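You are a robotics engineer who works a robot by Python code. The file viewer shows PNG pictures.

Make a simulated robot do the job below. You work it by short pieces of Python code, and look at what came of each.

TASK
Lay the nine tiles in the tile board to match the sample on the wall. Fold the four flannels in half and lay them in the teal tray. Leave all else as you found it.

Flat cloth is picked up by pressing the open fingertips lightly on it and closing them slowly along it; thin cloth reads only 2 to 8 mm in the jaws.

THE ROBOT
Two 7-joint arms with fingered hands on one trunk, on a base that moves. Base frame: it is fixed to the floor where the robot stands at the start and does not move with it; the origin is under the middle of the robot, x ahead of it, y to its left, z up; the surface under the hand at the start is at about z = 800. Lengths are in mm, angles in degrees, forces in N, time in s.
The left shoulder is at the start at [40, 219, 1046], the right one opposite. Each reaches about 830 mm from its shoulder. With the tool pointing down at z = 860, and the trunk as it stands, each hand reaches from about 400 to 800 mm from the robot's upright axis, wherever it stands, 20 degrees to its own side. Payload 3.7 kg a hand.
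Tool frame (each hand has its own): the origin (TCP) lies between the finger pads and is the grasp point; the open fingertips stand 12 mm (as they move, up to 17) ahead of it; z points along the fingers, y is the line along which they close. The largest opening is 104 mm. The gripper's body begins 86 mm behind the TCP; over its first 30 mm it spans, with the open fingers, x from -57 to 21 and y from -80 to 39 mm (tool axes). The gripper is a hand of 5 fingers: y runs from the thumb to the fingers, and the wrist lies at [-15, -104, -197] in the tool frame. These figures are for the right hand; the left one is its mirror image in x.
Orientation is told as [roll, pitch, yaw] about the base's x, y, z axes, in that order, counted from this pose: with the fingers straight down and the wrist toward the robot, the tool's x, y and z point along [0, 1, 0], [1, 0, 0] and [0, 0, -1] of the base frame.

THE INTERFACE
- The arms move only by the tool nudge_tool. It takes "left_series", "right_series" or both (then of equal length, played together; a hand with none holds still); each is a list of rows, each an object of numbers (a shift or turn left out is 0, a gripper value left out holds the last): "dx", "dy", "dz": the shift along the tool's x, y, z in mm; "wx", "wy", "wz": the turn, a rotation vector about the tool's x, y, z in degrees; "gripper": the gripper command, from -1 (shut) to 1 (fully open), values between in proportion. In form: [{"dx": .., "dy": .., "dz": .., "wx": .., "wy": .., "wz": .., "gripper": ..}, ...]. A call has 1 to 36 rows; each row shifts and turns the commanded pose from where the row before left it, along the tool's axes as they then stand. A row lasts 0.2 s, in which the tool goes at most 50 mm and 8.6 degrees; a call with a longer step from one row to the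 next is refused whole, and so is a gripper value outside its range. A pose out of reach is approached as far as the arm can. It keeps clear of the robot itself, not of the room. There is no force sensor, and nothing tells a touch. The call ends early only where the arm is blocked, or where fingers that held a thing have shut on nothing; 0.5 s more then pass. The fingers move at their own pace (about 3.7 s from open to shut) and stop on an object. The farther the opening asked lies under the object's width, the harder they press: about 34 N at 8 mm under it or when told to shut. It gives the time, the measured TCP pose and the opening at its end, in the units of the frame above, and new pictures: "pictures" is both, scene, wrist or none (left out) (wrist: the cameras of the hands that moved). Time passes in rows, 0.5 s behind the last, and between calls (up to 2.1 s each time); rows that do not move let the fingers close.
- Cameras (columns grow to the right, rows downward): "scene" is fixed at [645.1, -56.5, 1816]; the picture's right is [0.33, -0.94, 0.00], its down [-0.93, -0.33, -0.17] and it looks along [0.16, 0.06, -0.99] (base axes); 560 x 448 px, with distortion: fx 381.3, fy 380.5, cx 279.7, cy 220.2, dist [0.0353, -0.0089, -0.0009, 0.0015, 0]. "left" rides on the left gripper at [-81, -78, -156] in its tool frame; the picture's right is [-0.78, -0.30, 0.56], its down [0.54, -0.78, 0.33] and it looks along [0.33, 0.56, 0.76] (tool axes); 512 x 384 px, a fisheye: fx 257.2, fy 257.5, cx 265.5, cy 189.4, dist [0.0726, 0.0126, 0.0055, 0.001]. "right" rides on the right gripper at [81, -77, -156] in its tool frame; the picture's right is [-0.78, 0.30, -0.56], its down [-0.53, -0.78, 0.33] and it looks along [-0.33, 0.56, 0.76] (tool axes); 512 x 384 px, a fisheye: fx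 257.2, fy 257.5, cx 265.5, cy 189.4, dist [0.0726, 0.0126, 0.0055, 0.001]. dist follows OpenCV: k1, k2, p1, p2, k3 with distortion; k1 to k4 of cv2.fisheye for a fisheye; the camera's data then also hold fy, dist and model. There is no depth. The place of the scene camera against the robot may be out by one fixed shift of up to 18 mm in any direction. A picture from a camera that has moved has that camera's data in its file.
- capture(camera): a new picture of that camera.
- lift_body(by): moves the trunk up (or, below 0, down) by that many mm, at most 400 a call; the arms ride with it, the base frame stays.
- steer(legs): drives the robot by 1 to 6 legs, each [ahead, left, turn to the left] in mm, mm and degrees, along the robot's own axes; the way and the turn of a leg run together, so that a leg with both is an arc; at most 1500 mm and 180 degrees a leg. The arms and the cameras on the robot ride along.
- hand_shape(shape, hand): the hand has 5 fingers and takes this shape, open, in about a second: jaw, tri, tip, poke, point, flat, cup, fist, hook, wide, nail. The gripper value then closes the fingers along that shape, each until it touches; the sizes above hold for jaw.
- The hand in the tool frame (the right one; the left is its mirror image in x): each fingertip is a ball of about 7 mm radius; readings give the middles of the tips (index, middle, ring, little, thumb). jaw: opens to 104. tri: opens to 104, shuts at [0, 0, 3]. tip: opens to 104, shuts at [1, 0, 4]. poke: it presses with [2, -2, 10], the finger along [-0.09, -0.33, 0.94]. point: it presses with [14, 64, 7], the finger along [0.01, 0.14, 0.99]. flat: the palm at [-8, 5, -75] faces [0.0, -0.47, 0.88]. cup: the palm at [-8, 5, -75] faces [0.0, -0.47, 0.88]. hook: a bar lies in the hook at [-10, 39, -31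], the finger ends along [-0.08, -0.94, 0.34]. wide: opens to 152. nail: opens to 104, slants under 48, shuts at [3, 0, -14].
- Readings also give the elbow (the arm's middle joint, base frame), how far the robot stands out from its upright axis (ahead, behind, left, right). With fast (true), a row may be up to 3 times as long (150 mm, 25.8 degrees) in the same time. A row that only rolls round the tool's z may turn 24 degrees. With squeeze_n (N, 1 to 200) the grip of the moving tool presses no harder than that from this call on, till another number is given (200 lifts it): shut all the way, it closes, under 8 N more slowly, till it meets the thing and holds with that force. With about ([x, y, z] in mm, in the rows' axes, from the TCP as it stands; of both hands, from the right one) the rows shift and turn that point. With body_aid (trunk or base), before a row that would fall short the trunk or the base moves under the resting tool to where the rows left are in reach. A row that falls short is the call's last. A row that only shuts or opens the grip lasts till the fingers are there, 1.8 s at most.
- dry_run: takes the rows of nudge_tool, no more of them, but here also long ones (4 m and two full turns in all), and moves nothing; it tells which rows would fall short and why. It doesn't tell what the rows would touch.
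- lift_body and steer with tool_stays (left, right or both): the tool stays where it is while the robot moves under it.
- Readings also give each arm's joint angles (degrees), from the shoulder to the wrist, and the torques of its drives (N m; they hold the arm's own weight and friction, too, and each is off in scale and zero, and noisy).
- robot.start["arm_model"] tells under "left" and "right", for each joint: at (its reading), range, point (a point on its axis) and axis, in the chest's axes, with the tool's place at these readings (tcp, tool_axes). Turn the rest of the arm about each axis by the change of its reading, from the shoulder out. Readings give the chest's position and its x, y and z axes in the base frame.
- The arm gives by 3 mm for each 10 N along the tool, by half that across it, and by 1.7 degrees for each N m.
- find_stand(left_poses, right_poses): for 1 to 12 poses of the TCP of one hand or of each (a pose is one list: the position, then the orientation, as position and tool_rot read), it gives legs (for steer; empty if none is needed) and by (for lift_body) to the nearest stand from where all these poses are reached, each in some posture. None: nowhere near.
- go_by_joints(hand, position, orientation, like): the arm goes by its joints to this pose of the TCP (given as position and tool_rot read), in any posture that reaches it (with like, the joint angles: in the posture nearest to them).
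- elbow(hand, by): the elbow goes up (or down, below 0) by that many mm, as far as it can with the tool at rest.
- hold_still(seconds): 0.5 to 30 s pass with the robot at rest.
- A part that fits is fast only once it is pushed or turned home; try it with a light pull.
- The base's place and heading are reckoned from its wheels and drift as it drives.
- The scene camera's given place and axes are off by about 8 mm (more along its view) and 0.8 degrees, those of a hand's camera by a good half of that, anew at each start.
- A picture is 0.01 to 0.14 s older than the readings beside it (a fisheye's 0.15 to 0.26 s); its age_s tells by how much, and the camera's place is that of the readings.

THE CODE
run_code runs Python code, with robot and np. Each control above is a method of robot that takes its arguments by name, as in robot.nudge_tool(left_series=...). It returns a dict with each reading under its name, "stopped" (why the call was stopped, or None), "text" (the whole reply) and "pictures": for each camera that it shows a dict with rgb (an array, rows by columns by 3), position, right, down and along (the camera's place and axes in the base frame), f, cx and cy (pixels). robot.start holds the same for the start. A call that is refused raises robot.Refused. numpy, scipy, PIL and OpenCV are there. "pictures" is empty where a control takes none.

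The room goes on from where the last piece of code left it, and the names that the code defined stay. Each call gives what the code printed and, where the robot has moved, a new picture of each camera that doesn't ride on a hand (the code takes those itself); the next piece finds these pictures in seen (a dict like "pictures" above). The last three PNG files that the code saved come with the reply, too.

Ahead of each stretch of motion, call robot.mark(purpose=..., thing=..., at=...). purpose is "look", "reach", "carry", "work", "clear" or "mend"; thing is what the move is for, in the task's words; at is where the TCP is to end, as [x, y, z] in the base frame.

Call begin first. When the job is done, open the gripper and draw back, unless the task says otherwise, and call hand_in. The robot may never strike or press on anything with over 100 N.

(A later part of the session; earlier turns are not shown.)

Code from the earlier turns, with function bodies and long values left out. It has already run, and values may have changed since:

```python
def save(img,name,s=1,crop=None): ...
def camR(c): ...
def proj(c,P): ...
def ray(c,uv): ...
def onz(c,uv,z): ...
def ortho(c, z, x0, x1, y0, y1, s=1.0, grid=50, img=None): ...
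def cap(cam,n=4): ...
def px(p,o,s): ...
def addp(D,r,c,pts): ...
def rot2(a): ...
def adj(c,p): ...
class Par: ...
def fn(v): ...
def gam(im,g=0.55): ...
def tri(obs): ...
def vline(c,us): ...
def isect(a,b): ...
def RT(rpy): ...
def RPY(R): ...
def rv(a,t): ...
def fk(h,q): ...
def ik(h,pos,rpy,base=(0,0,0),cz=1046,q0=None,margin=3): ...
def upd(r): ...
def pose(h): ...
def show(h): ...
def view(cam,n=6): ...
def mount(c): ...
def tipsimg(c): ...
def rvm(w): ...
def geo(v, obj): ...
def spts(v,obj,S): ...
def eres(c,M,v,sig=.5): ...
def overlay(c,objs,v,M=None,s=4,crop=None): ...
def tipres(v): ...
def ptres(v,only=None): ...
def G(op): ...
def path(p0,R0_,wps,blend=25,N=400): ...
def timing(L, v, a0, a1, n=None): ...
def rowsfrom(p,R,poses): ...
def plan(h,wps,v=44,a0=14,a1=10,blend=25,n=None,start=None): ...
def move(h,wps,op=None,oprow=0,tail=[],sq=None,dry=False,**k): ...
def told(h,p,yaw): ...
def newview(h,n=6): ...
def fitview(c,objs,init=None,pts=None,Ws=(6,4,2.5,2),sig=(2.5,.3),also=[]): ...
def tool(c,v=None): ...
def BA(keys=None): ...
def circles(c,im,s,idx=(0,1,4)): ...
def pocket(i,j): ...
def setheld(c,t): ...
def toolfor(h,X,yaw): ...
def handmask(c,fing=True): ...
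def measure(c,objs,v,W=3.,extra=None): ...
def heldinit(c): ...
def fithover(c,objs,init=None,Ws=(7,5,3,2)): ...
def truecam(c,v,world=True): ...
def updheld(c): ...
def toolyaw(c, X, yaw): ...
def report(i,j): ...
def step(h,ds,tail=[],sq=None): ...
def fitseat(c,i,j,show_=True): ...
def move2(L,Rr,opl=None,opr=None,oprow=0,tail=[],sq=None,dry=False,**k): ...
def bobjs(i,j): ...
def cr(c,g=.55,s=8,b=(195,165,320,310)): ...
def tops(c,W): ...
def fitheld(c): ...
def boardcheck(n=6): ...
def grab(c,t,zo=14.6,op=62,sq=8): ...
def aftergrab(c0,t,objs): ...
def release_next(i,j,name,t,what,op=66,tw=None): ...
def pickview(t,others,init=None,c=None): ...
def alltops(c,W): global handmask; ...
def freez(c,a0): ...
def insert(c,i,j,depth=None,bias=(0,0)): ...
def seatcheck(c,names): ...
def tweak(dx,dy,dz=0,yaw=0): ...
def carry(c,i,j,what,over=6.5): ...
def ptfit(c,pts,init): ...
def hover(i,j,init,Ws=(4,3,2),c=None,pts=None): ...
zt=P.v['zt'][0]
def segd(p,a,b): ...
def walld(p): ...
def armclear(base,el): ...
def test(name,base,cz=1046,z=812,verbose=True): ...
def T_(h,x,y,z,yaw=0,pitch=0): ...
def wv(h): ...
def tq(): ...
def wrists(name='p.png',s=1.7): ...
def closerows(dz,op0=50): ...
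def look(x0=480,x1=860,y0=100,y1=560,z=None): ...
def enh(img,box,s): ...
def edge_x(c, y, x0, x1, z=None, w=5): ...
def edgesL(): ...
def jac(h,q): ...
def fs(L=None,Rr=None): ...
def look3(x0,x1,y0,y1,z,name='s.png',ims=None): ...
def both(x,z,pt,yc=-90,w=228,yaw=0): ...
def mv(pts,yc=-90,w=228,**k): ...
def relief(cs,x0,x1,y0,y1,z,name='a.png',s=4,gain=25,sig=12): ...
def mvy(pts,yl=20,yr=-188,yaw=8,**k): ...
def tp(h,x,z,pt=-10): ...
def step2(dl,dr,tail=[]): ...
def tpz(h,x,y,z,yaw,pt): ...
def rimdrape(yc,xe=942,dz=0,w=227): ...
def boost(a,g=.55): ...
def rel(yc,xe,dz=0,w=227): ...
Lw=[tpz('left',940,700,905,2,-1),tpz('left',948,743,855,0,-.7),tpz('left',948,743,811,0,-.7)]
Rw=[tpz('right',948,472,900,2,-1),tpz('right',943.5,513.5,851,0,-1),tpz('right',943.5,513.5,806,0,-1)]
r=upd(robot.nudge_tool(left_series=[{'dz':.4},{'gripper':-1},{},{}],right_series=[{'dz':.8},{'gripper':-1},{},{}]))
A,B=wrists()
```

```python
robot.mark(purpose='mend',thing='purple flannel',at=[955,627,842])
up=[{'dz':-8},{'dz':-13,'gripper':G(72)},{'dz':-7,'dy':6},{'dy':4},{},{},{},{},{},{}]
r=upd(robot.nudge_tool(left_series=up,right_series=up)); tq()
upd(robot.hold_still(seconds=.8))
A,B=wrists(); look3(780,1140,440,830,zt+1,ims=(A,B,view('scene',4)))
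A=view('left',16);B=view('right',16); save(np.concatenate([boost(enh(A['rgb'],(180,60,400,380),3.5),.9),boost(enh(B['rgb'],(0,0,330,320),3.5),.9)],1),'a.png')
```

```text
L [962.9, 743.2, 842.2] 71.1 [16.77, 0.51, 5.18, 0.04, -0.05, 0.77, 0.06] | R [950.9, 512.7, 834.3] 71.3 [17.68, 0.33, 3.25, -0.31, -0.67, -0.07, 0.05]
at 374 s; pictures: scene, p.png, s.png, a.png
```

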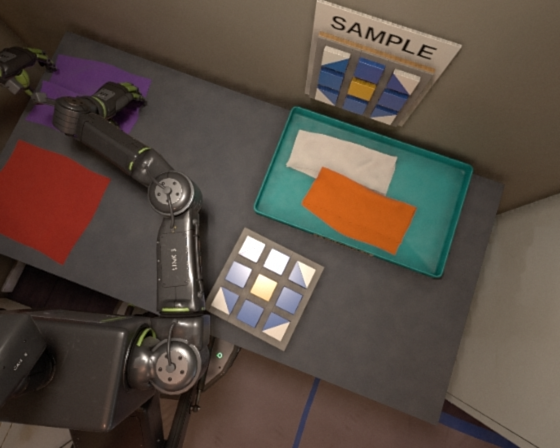

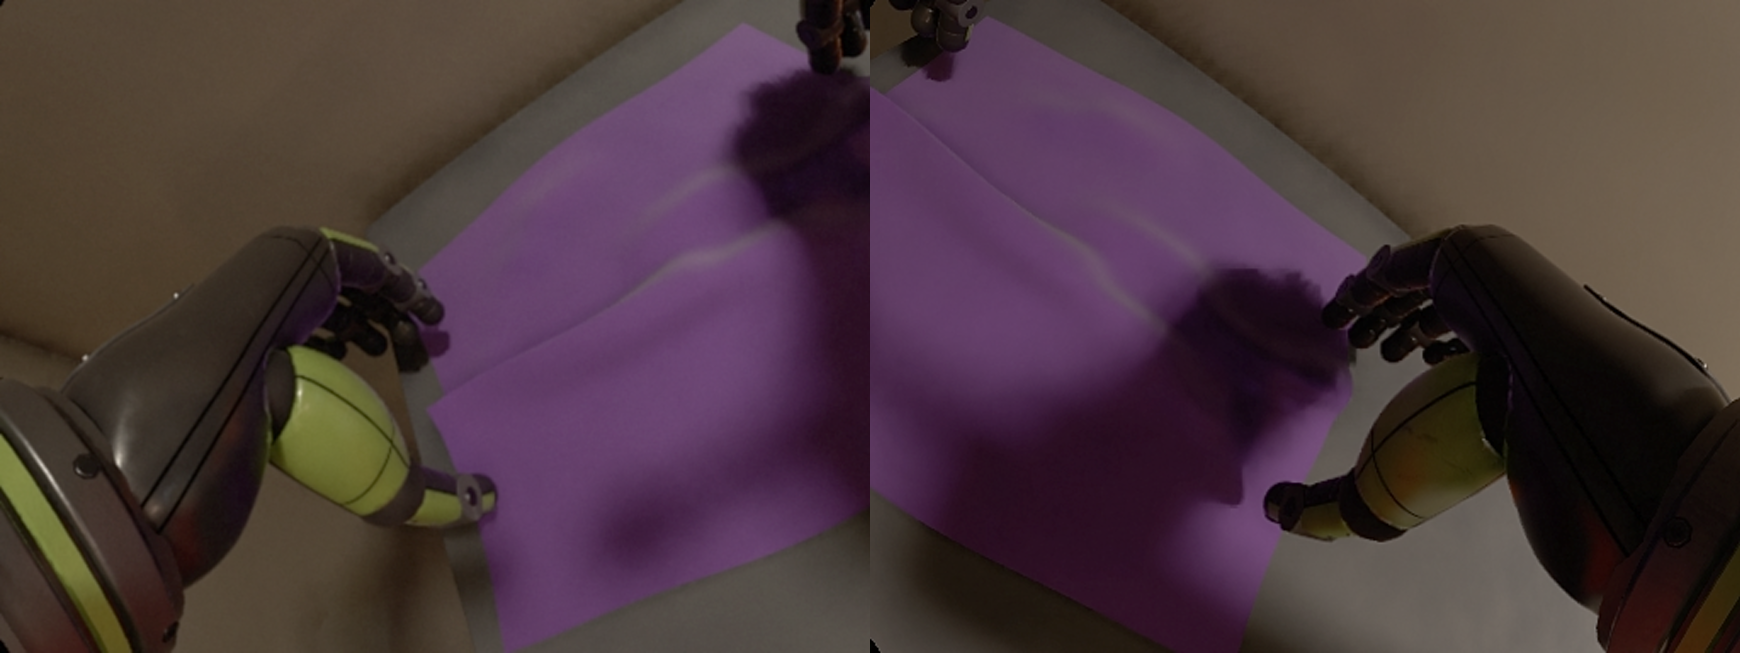

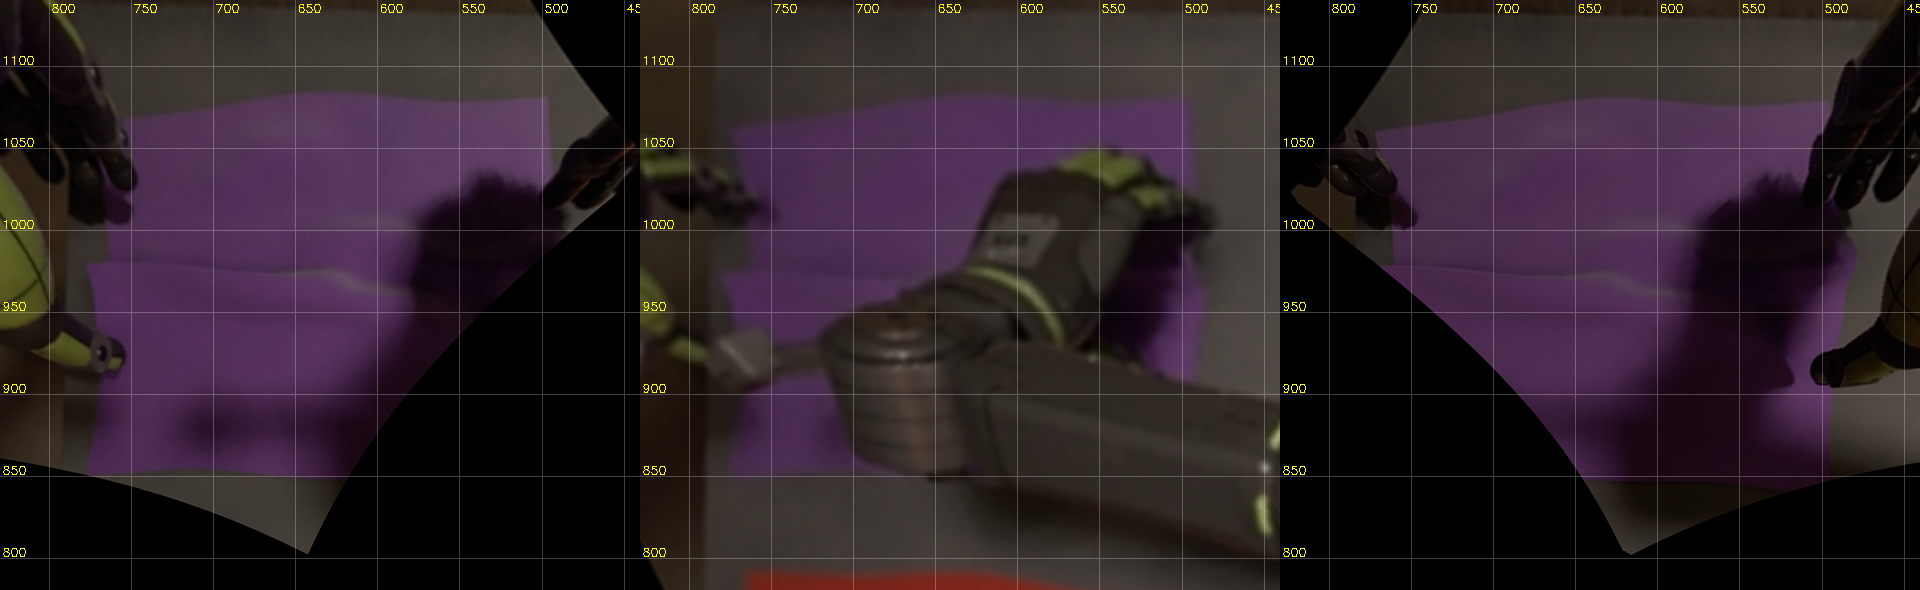

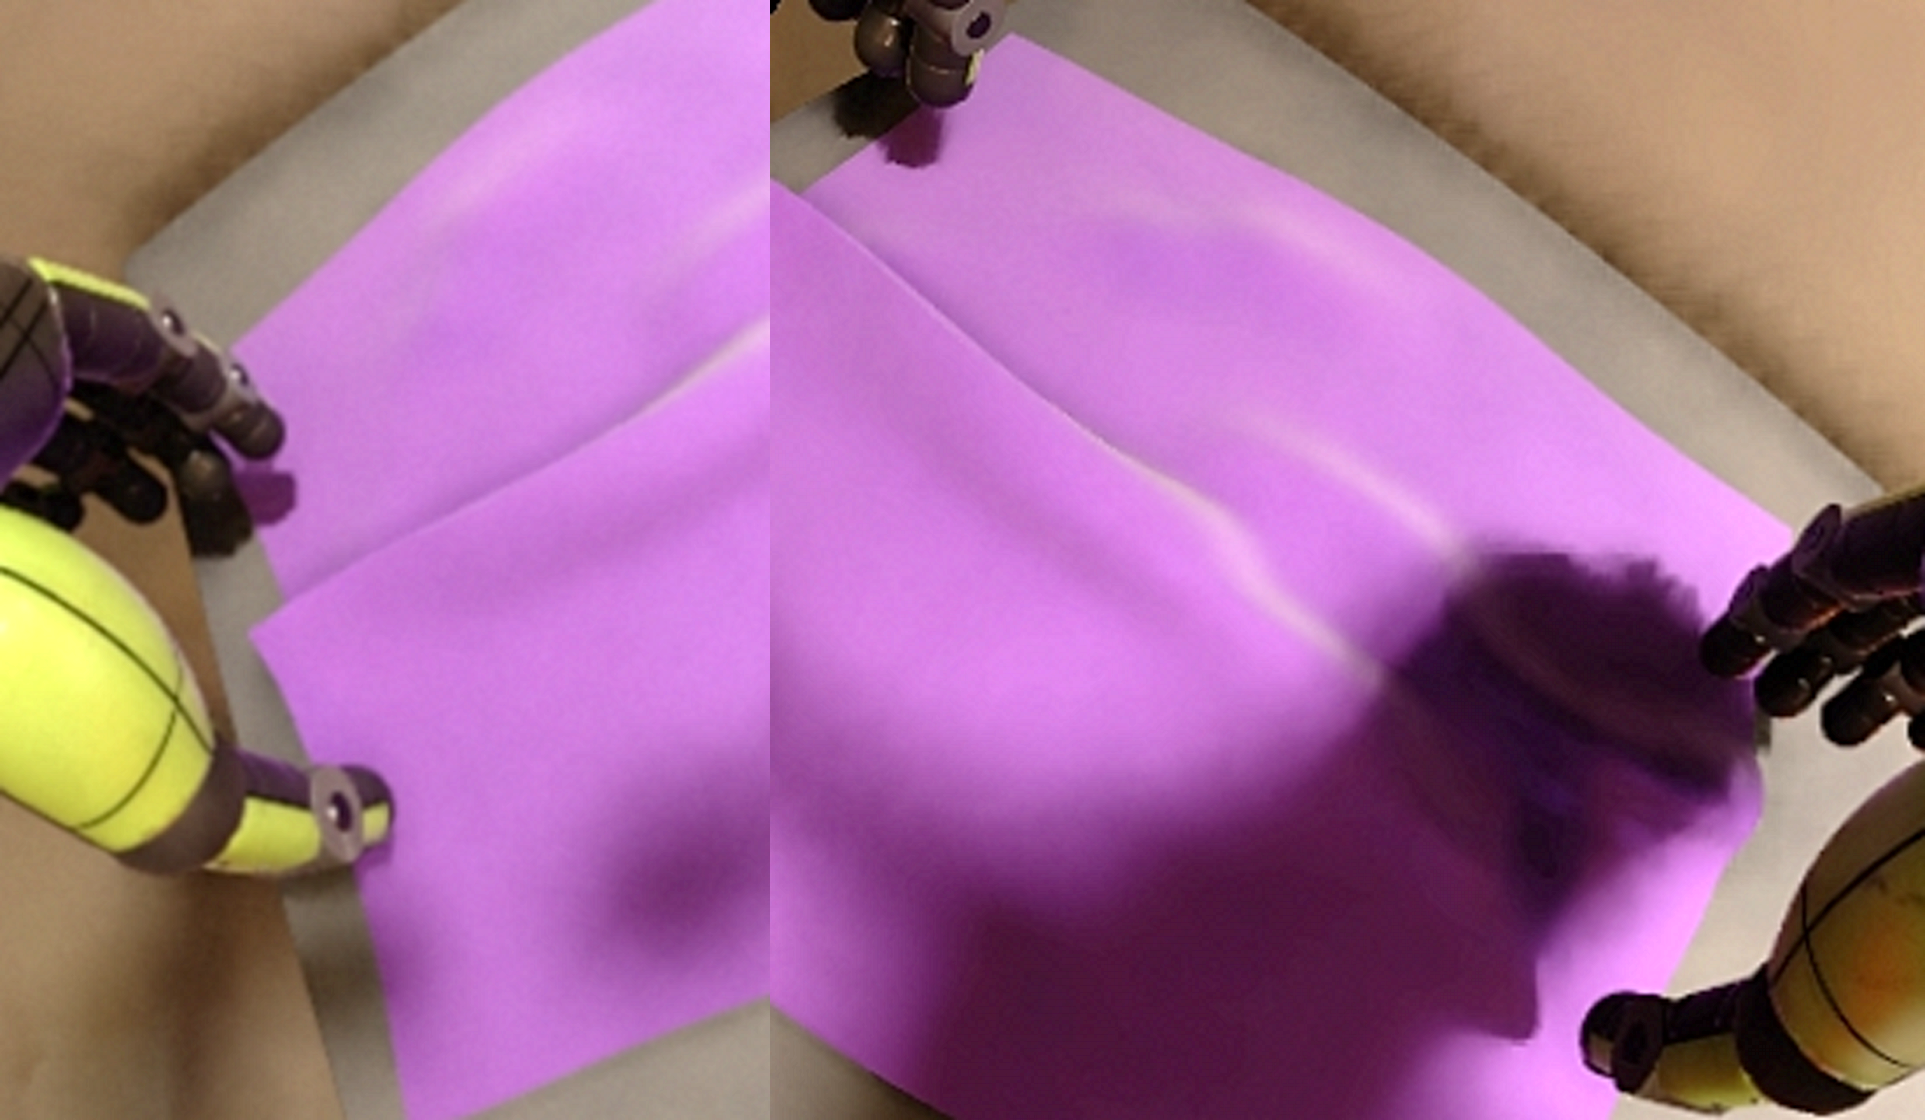

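```python
robot.mark(purpose='reach',thing='purple flannel',at=[966,742,814])
r=move('left',[tpz('left',966,741,835,0,0),tpz('left',966,741,814.0,0,0)],op=50,v=7,a0=4,a1=3); tq()
r=upd(robot.nudge_tool(left_series=[{'gripper':-1},{}])); tq(); show('left')
A,B=wrists(); look3(780,1140,440,830,zt+1,ims=(A,B,view('scene',4)))
A=view('left',16);B=view('right',16); save(np.concatenate([boost(enh(A['rgb'],(180,60,400,380),3.5),.9),boost(enh(B['rgb'],(0,0,330,320),3.5),.9)],1),'a.png')
```

```text
L [969.4, 741.1, 814.8] 49.9 [15.77, 1.03, 4.41, 0.96, 0.0, 0.72, 0.04] | R [950.9, 512.8, 834.1] 71.3 [17.71, 0.38, 3.35, -0.19, -0.64, -0.01, 0.04]
L [968.7, 740.6, 816.8] 0.0 [13.6, 0.34, 3.45, -0.46, -0.15, 0.65, -0.07] | R [950.6, 512.7, 834.2] 71.3 [17.86, 0.68, 3.31, -0.18, -0.66, -0.01, 0.07]
left t 378.9 [968.7, 740.6, 816.8] [0.1, -0.1, -0.1] open 0.0 
  tips [[-5.7, 4.1, 4.5], [12.6, 0.9, 3.4], [28.5, 0.1, 0.2], [43.6, 2.6, -12.0], [0.9, -10.5, 4.5]] 
  q [82.8, 38.4, -80.7, 55.5, 80.0, -53.7, 4.1] tq [13.6, 0.34, 3.45, -0.46, -0.15, 0.65, -0.07] elb [569.2, 750.9, 1015.2]
at 379 s; pictures: scene, p.png, s.png, a.png
```

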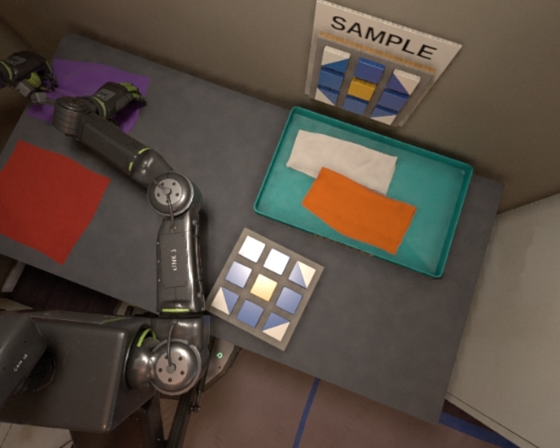

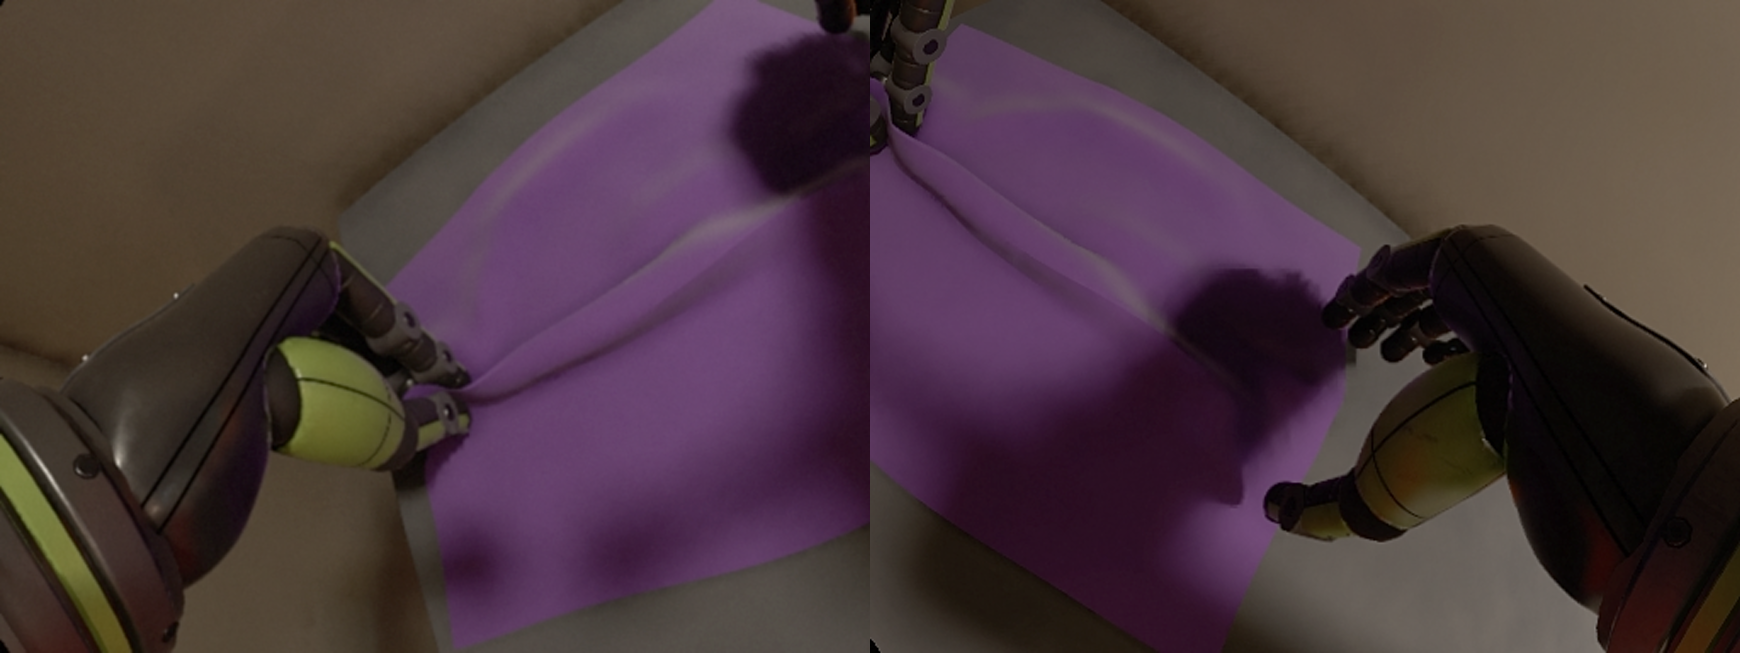

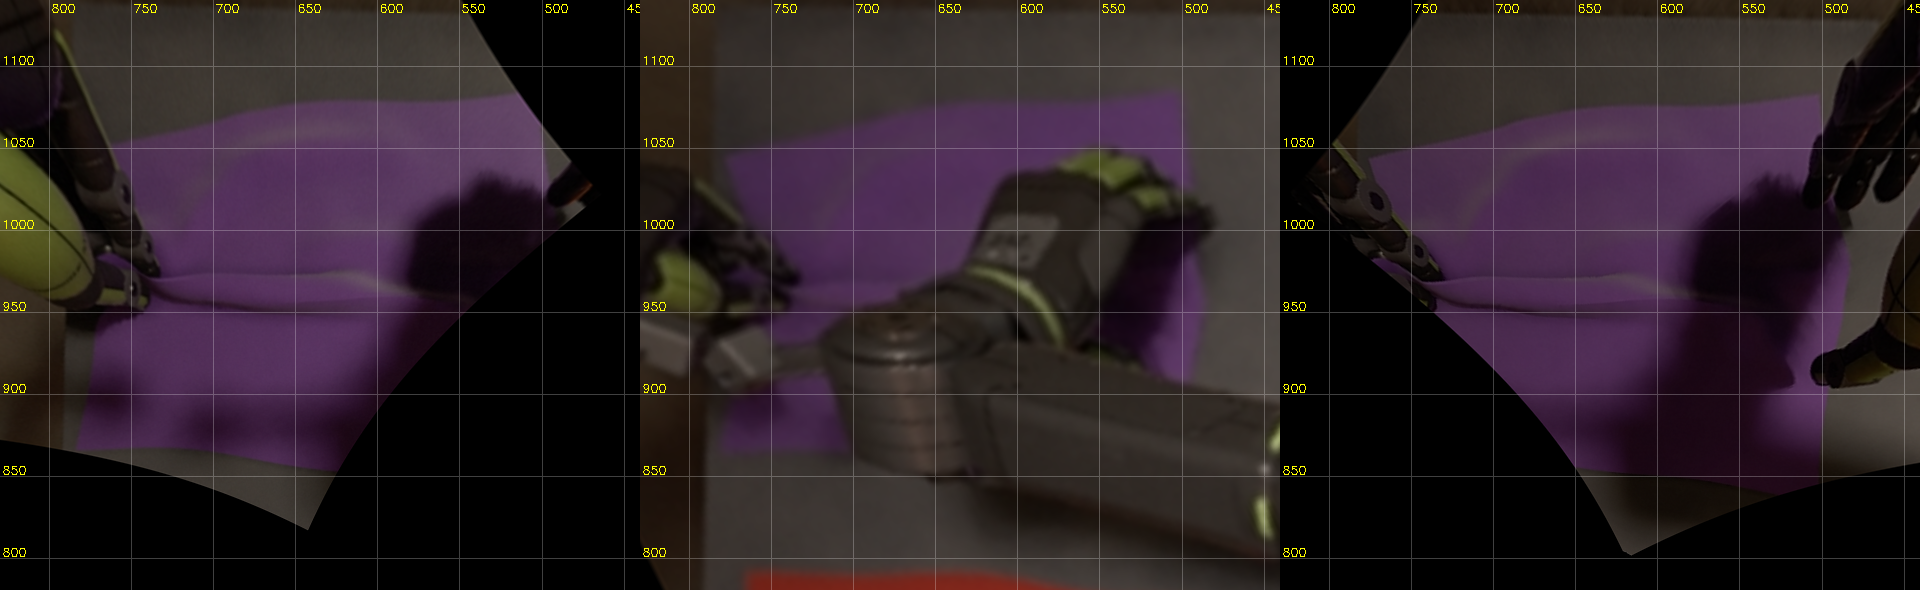

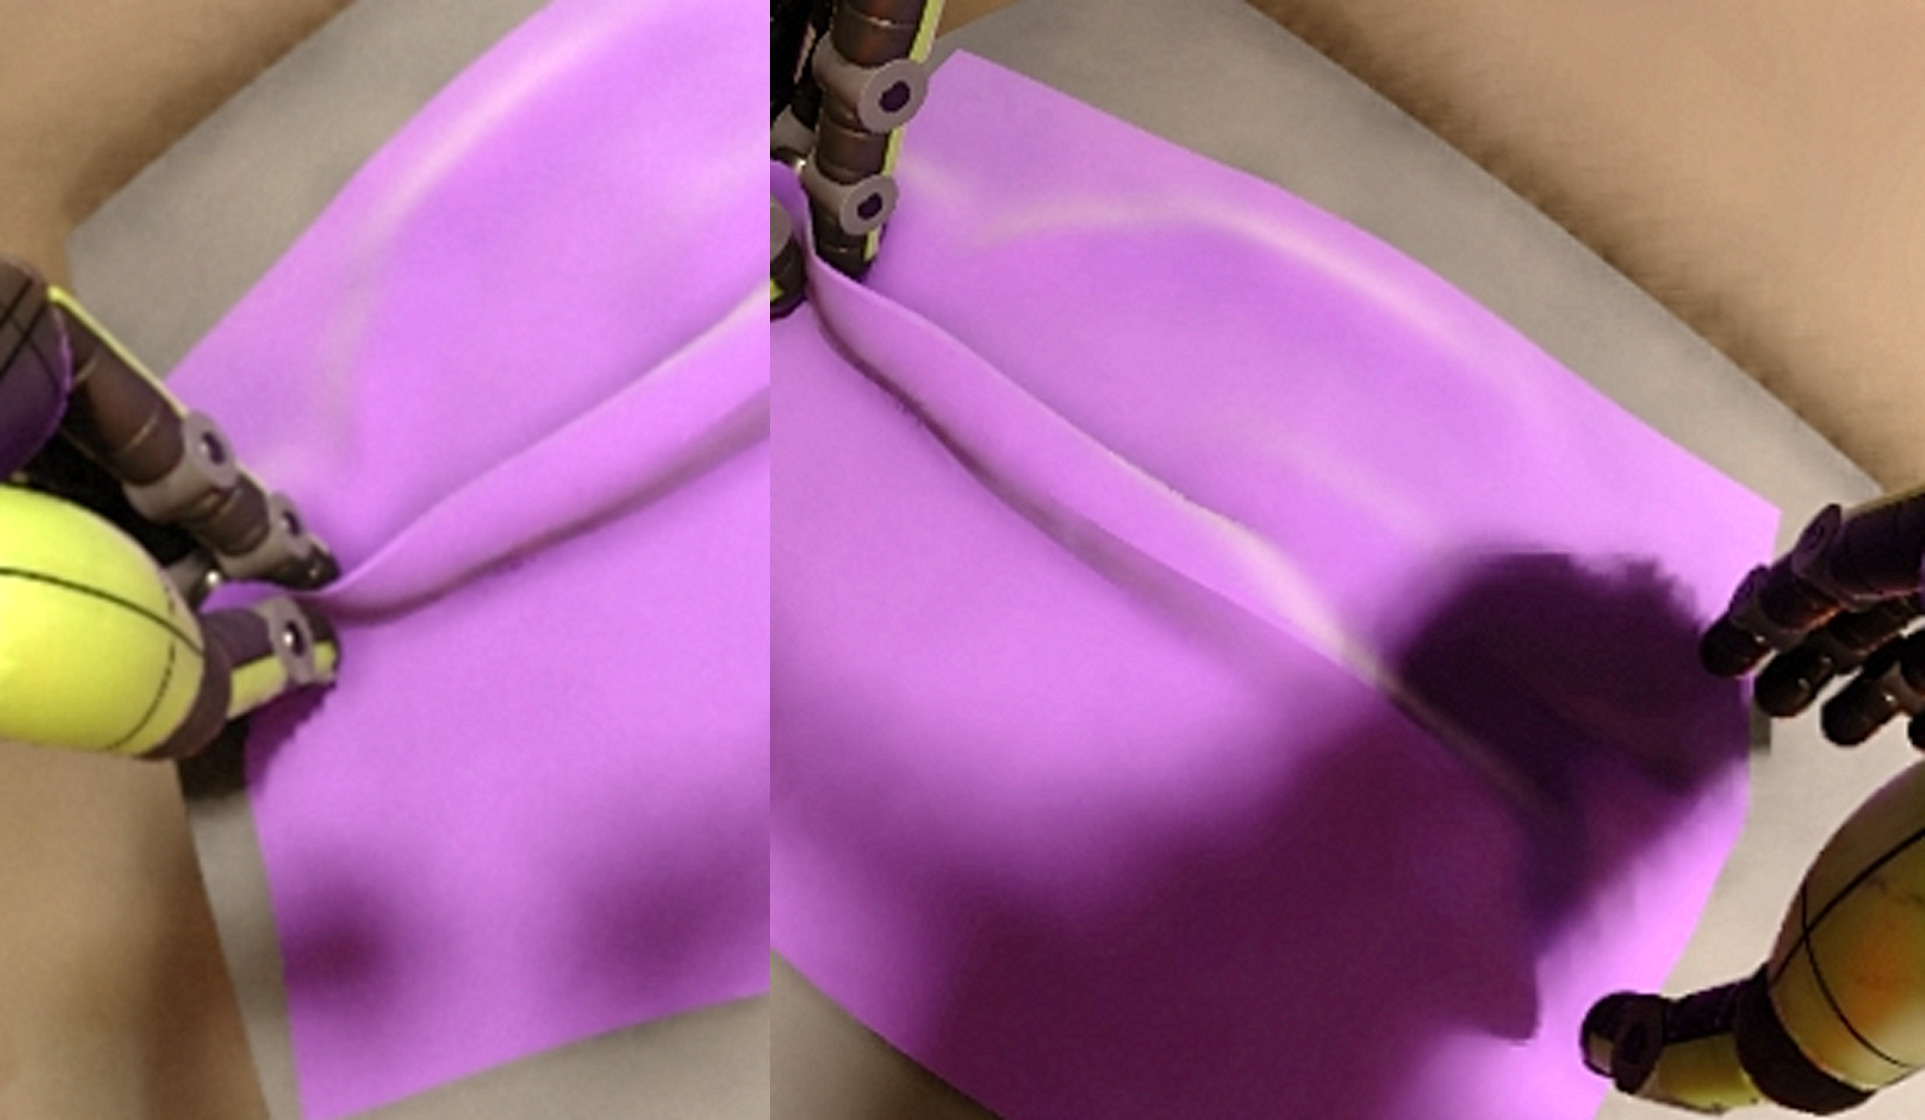

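```python
robot.mark(purpose='reach',thing='purple flannel',at=[958,515,809])
r=move('right',[tpz('right',958,516,822,0,-.7),tpz('right',958,516,805.5,0,-.7)],v=9,a0=6,a1=3,blend=5); tq(); print(r['right_tool_rot'])
r=upd(robot.nudge_tool(right_series=[{'gripper':G(46)}])); tq(); show('right')
A,B=wrists(); look3(780,1140,440,830,zt+1,ims=(A,B,view('scene',4)))
A=view('left',16);B=view('right',16); save(np.concatenate([boost(enh(A['rgb'],(350,0,512,200),4.5),.7),boost(enh(B['rgb'],(120,130,340,330),4.5),.6)],1),'a.png')
```

```text
L [968.6, 740.9, 816.8] 0.0 [13.48, 0.05, 3.69, -0.02, 0.03, 0.56, -0.07] | R [957.3, 513.9, 808.4] 70.8 [14.84, 0.23, 2.07, -0.18, -0.12, 0.12, -0.03]
[0.0, -0.6, 0.1]
L [968.8, 741.0, 816.7] 0.0 [14.07, 1.01, 3.28, 0.47, -0.12, 0.66, 0.0] | R [957.4, 514.9, 806.2] 24.4 [16.74, 0.42, 2.49, 0.85, -0.14, 0.24, 0.09]
right t 381.6 [957.4, 514.9, 806.2] [0.0, -0.7, 0.1] open 24.4 
  tips [[5.3, 13.1, 1.2], [-10.9, 17.9, 1.6], [-27.6, 20.2, 0.0], [-43.6, 22.3, -11.7], [2.6, 3.7, -6.2]] 
  q [87.5, -8.4, -94.8, 51.4, -126.3, 75.7, -100.3] tq [16.74, 0.42, 2.49, 0.85, -0.14, 0.24, 0.09] elb [745.9, 224.1, 1029.2]
at 382 s; pictures: scene, p.png, s.png, a.png
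```

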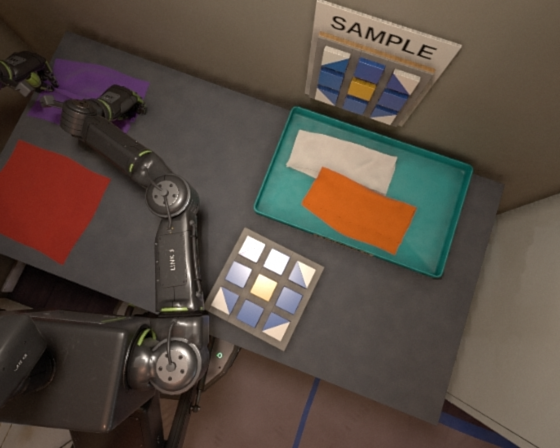

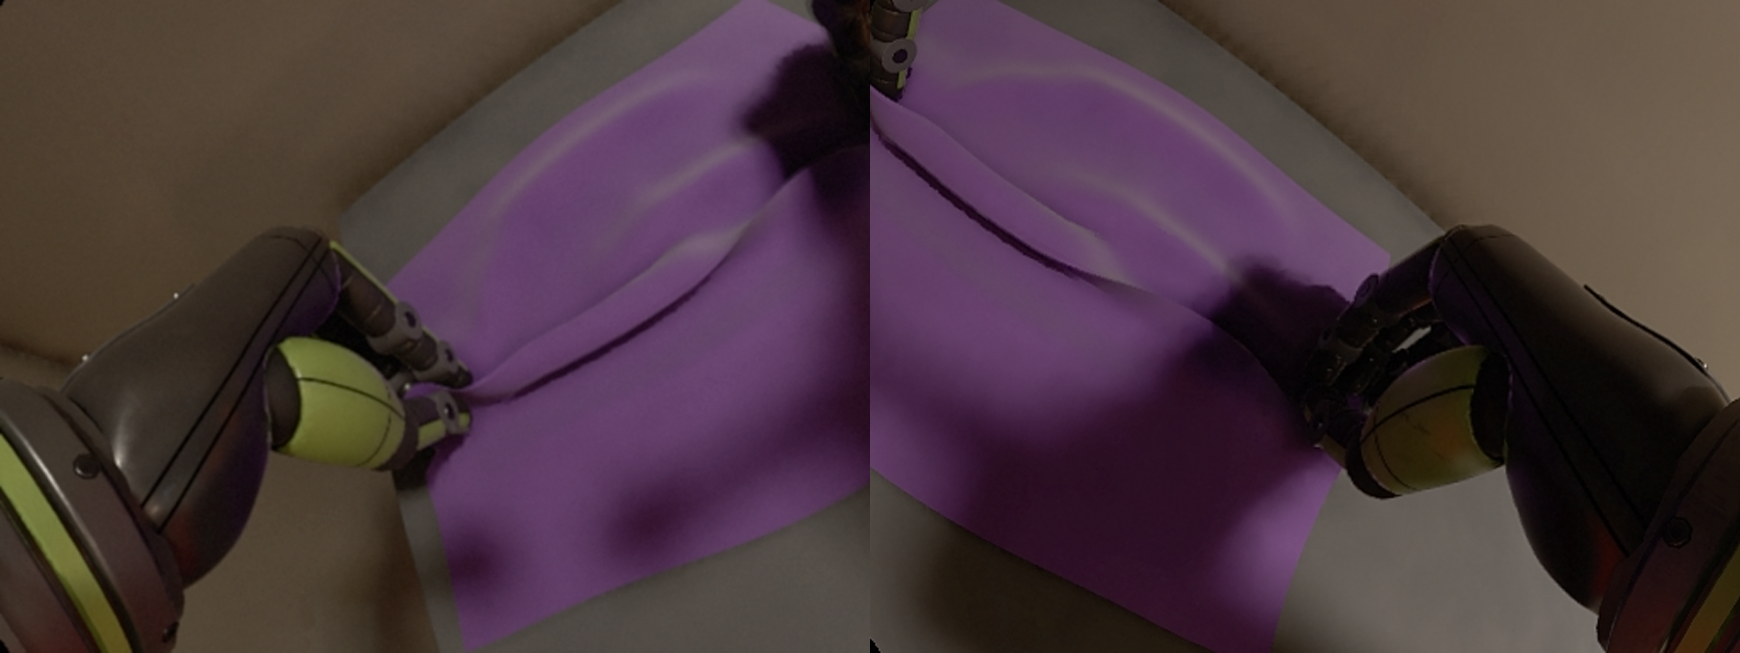

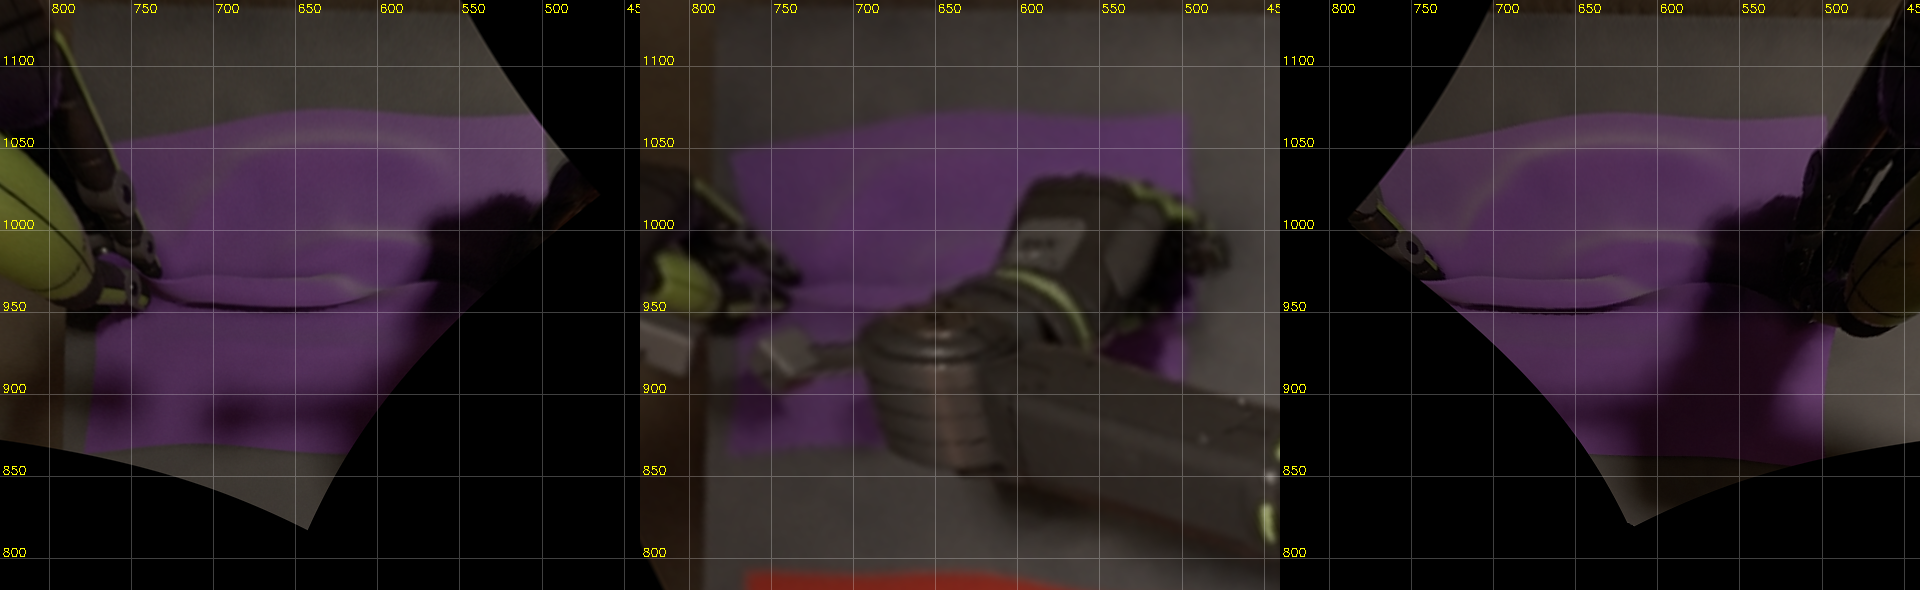

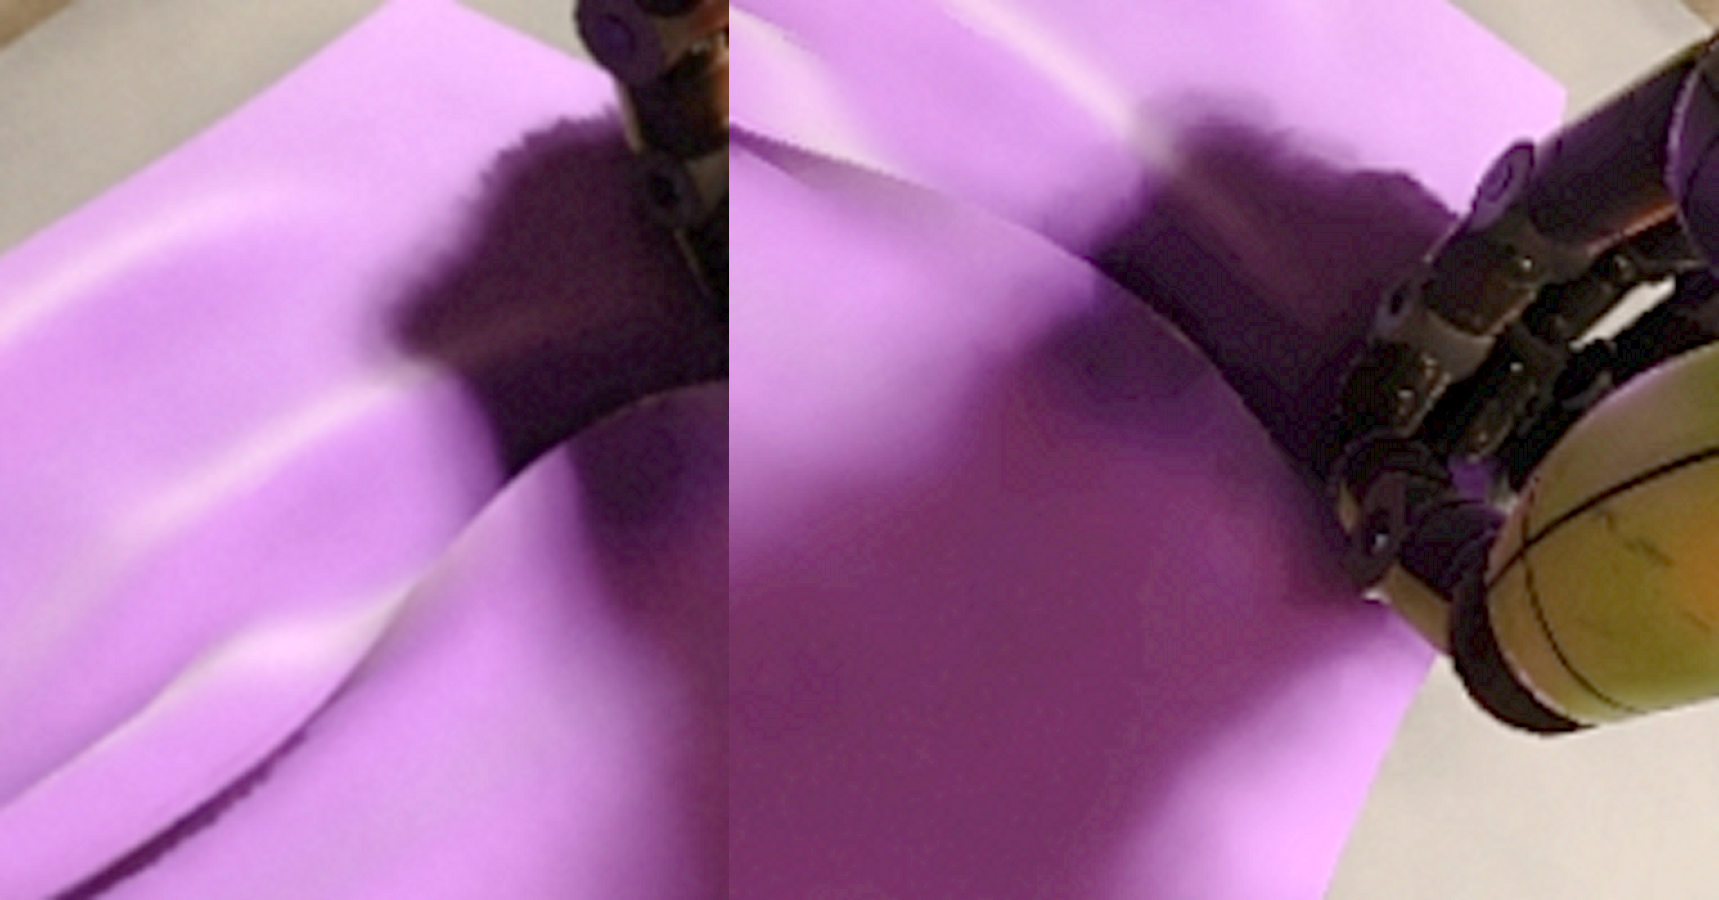

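```python
robot.mark(purpose='mend',thing='purple flannel',at=[955,515,838])
r=upd(robot.nudge_tool(right_series=[{'dz':-14},{'dz':-13},{'dz':-5},{}])); tq(); show('right')
A,B=wrists(); look3(780,1140,440,830,zt+1,ims=(A,B,view('scene',4)))
A=view('left',16);B=view('right',16); save(np.concatenate([boost(enh(A['rgb'],(350,0,512,200),4.5),.7),boost(enh(B['rgb'],(120,130,340,330),4.5),.6)],1),'a.png')
```

```text
L [968.8, 741.0, 816.7] 0.0 [13.98, 0.54, 3.18, 0.13, 0.01, 0.57, -0.07] | R [956.4, 514.3, 837.8] 46.0 [17.99, 1.15, 3.17, -0.13, -0.61, -0.03, 0.08]
right t 383.1 [956.4, 514.3, 837.8] [-0.1, -0.6, 0.1] open 46.0 
  tips [[6.6, 30.2, 4.1], [-10.7, 30.1, 3.0], [-28.1, 30.5, 0.6], [-42.5, 33.1, -12.5], [-0.3, -30.8, 3.2]] 
  q [90.6, -8.0, -93.3, 52.5, -124.2, 78.2, -101.7] tq [17.99, 1.15, 3.17, -0.13, -0.61, -0.03, 0.08] elb [746.9, 222.0, 1047.1]
at 383 s; pictures: scene, p.png, s.png, a.png
```

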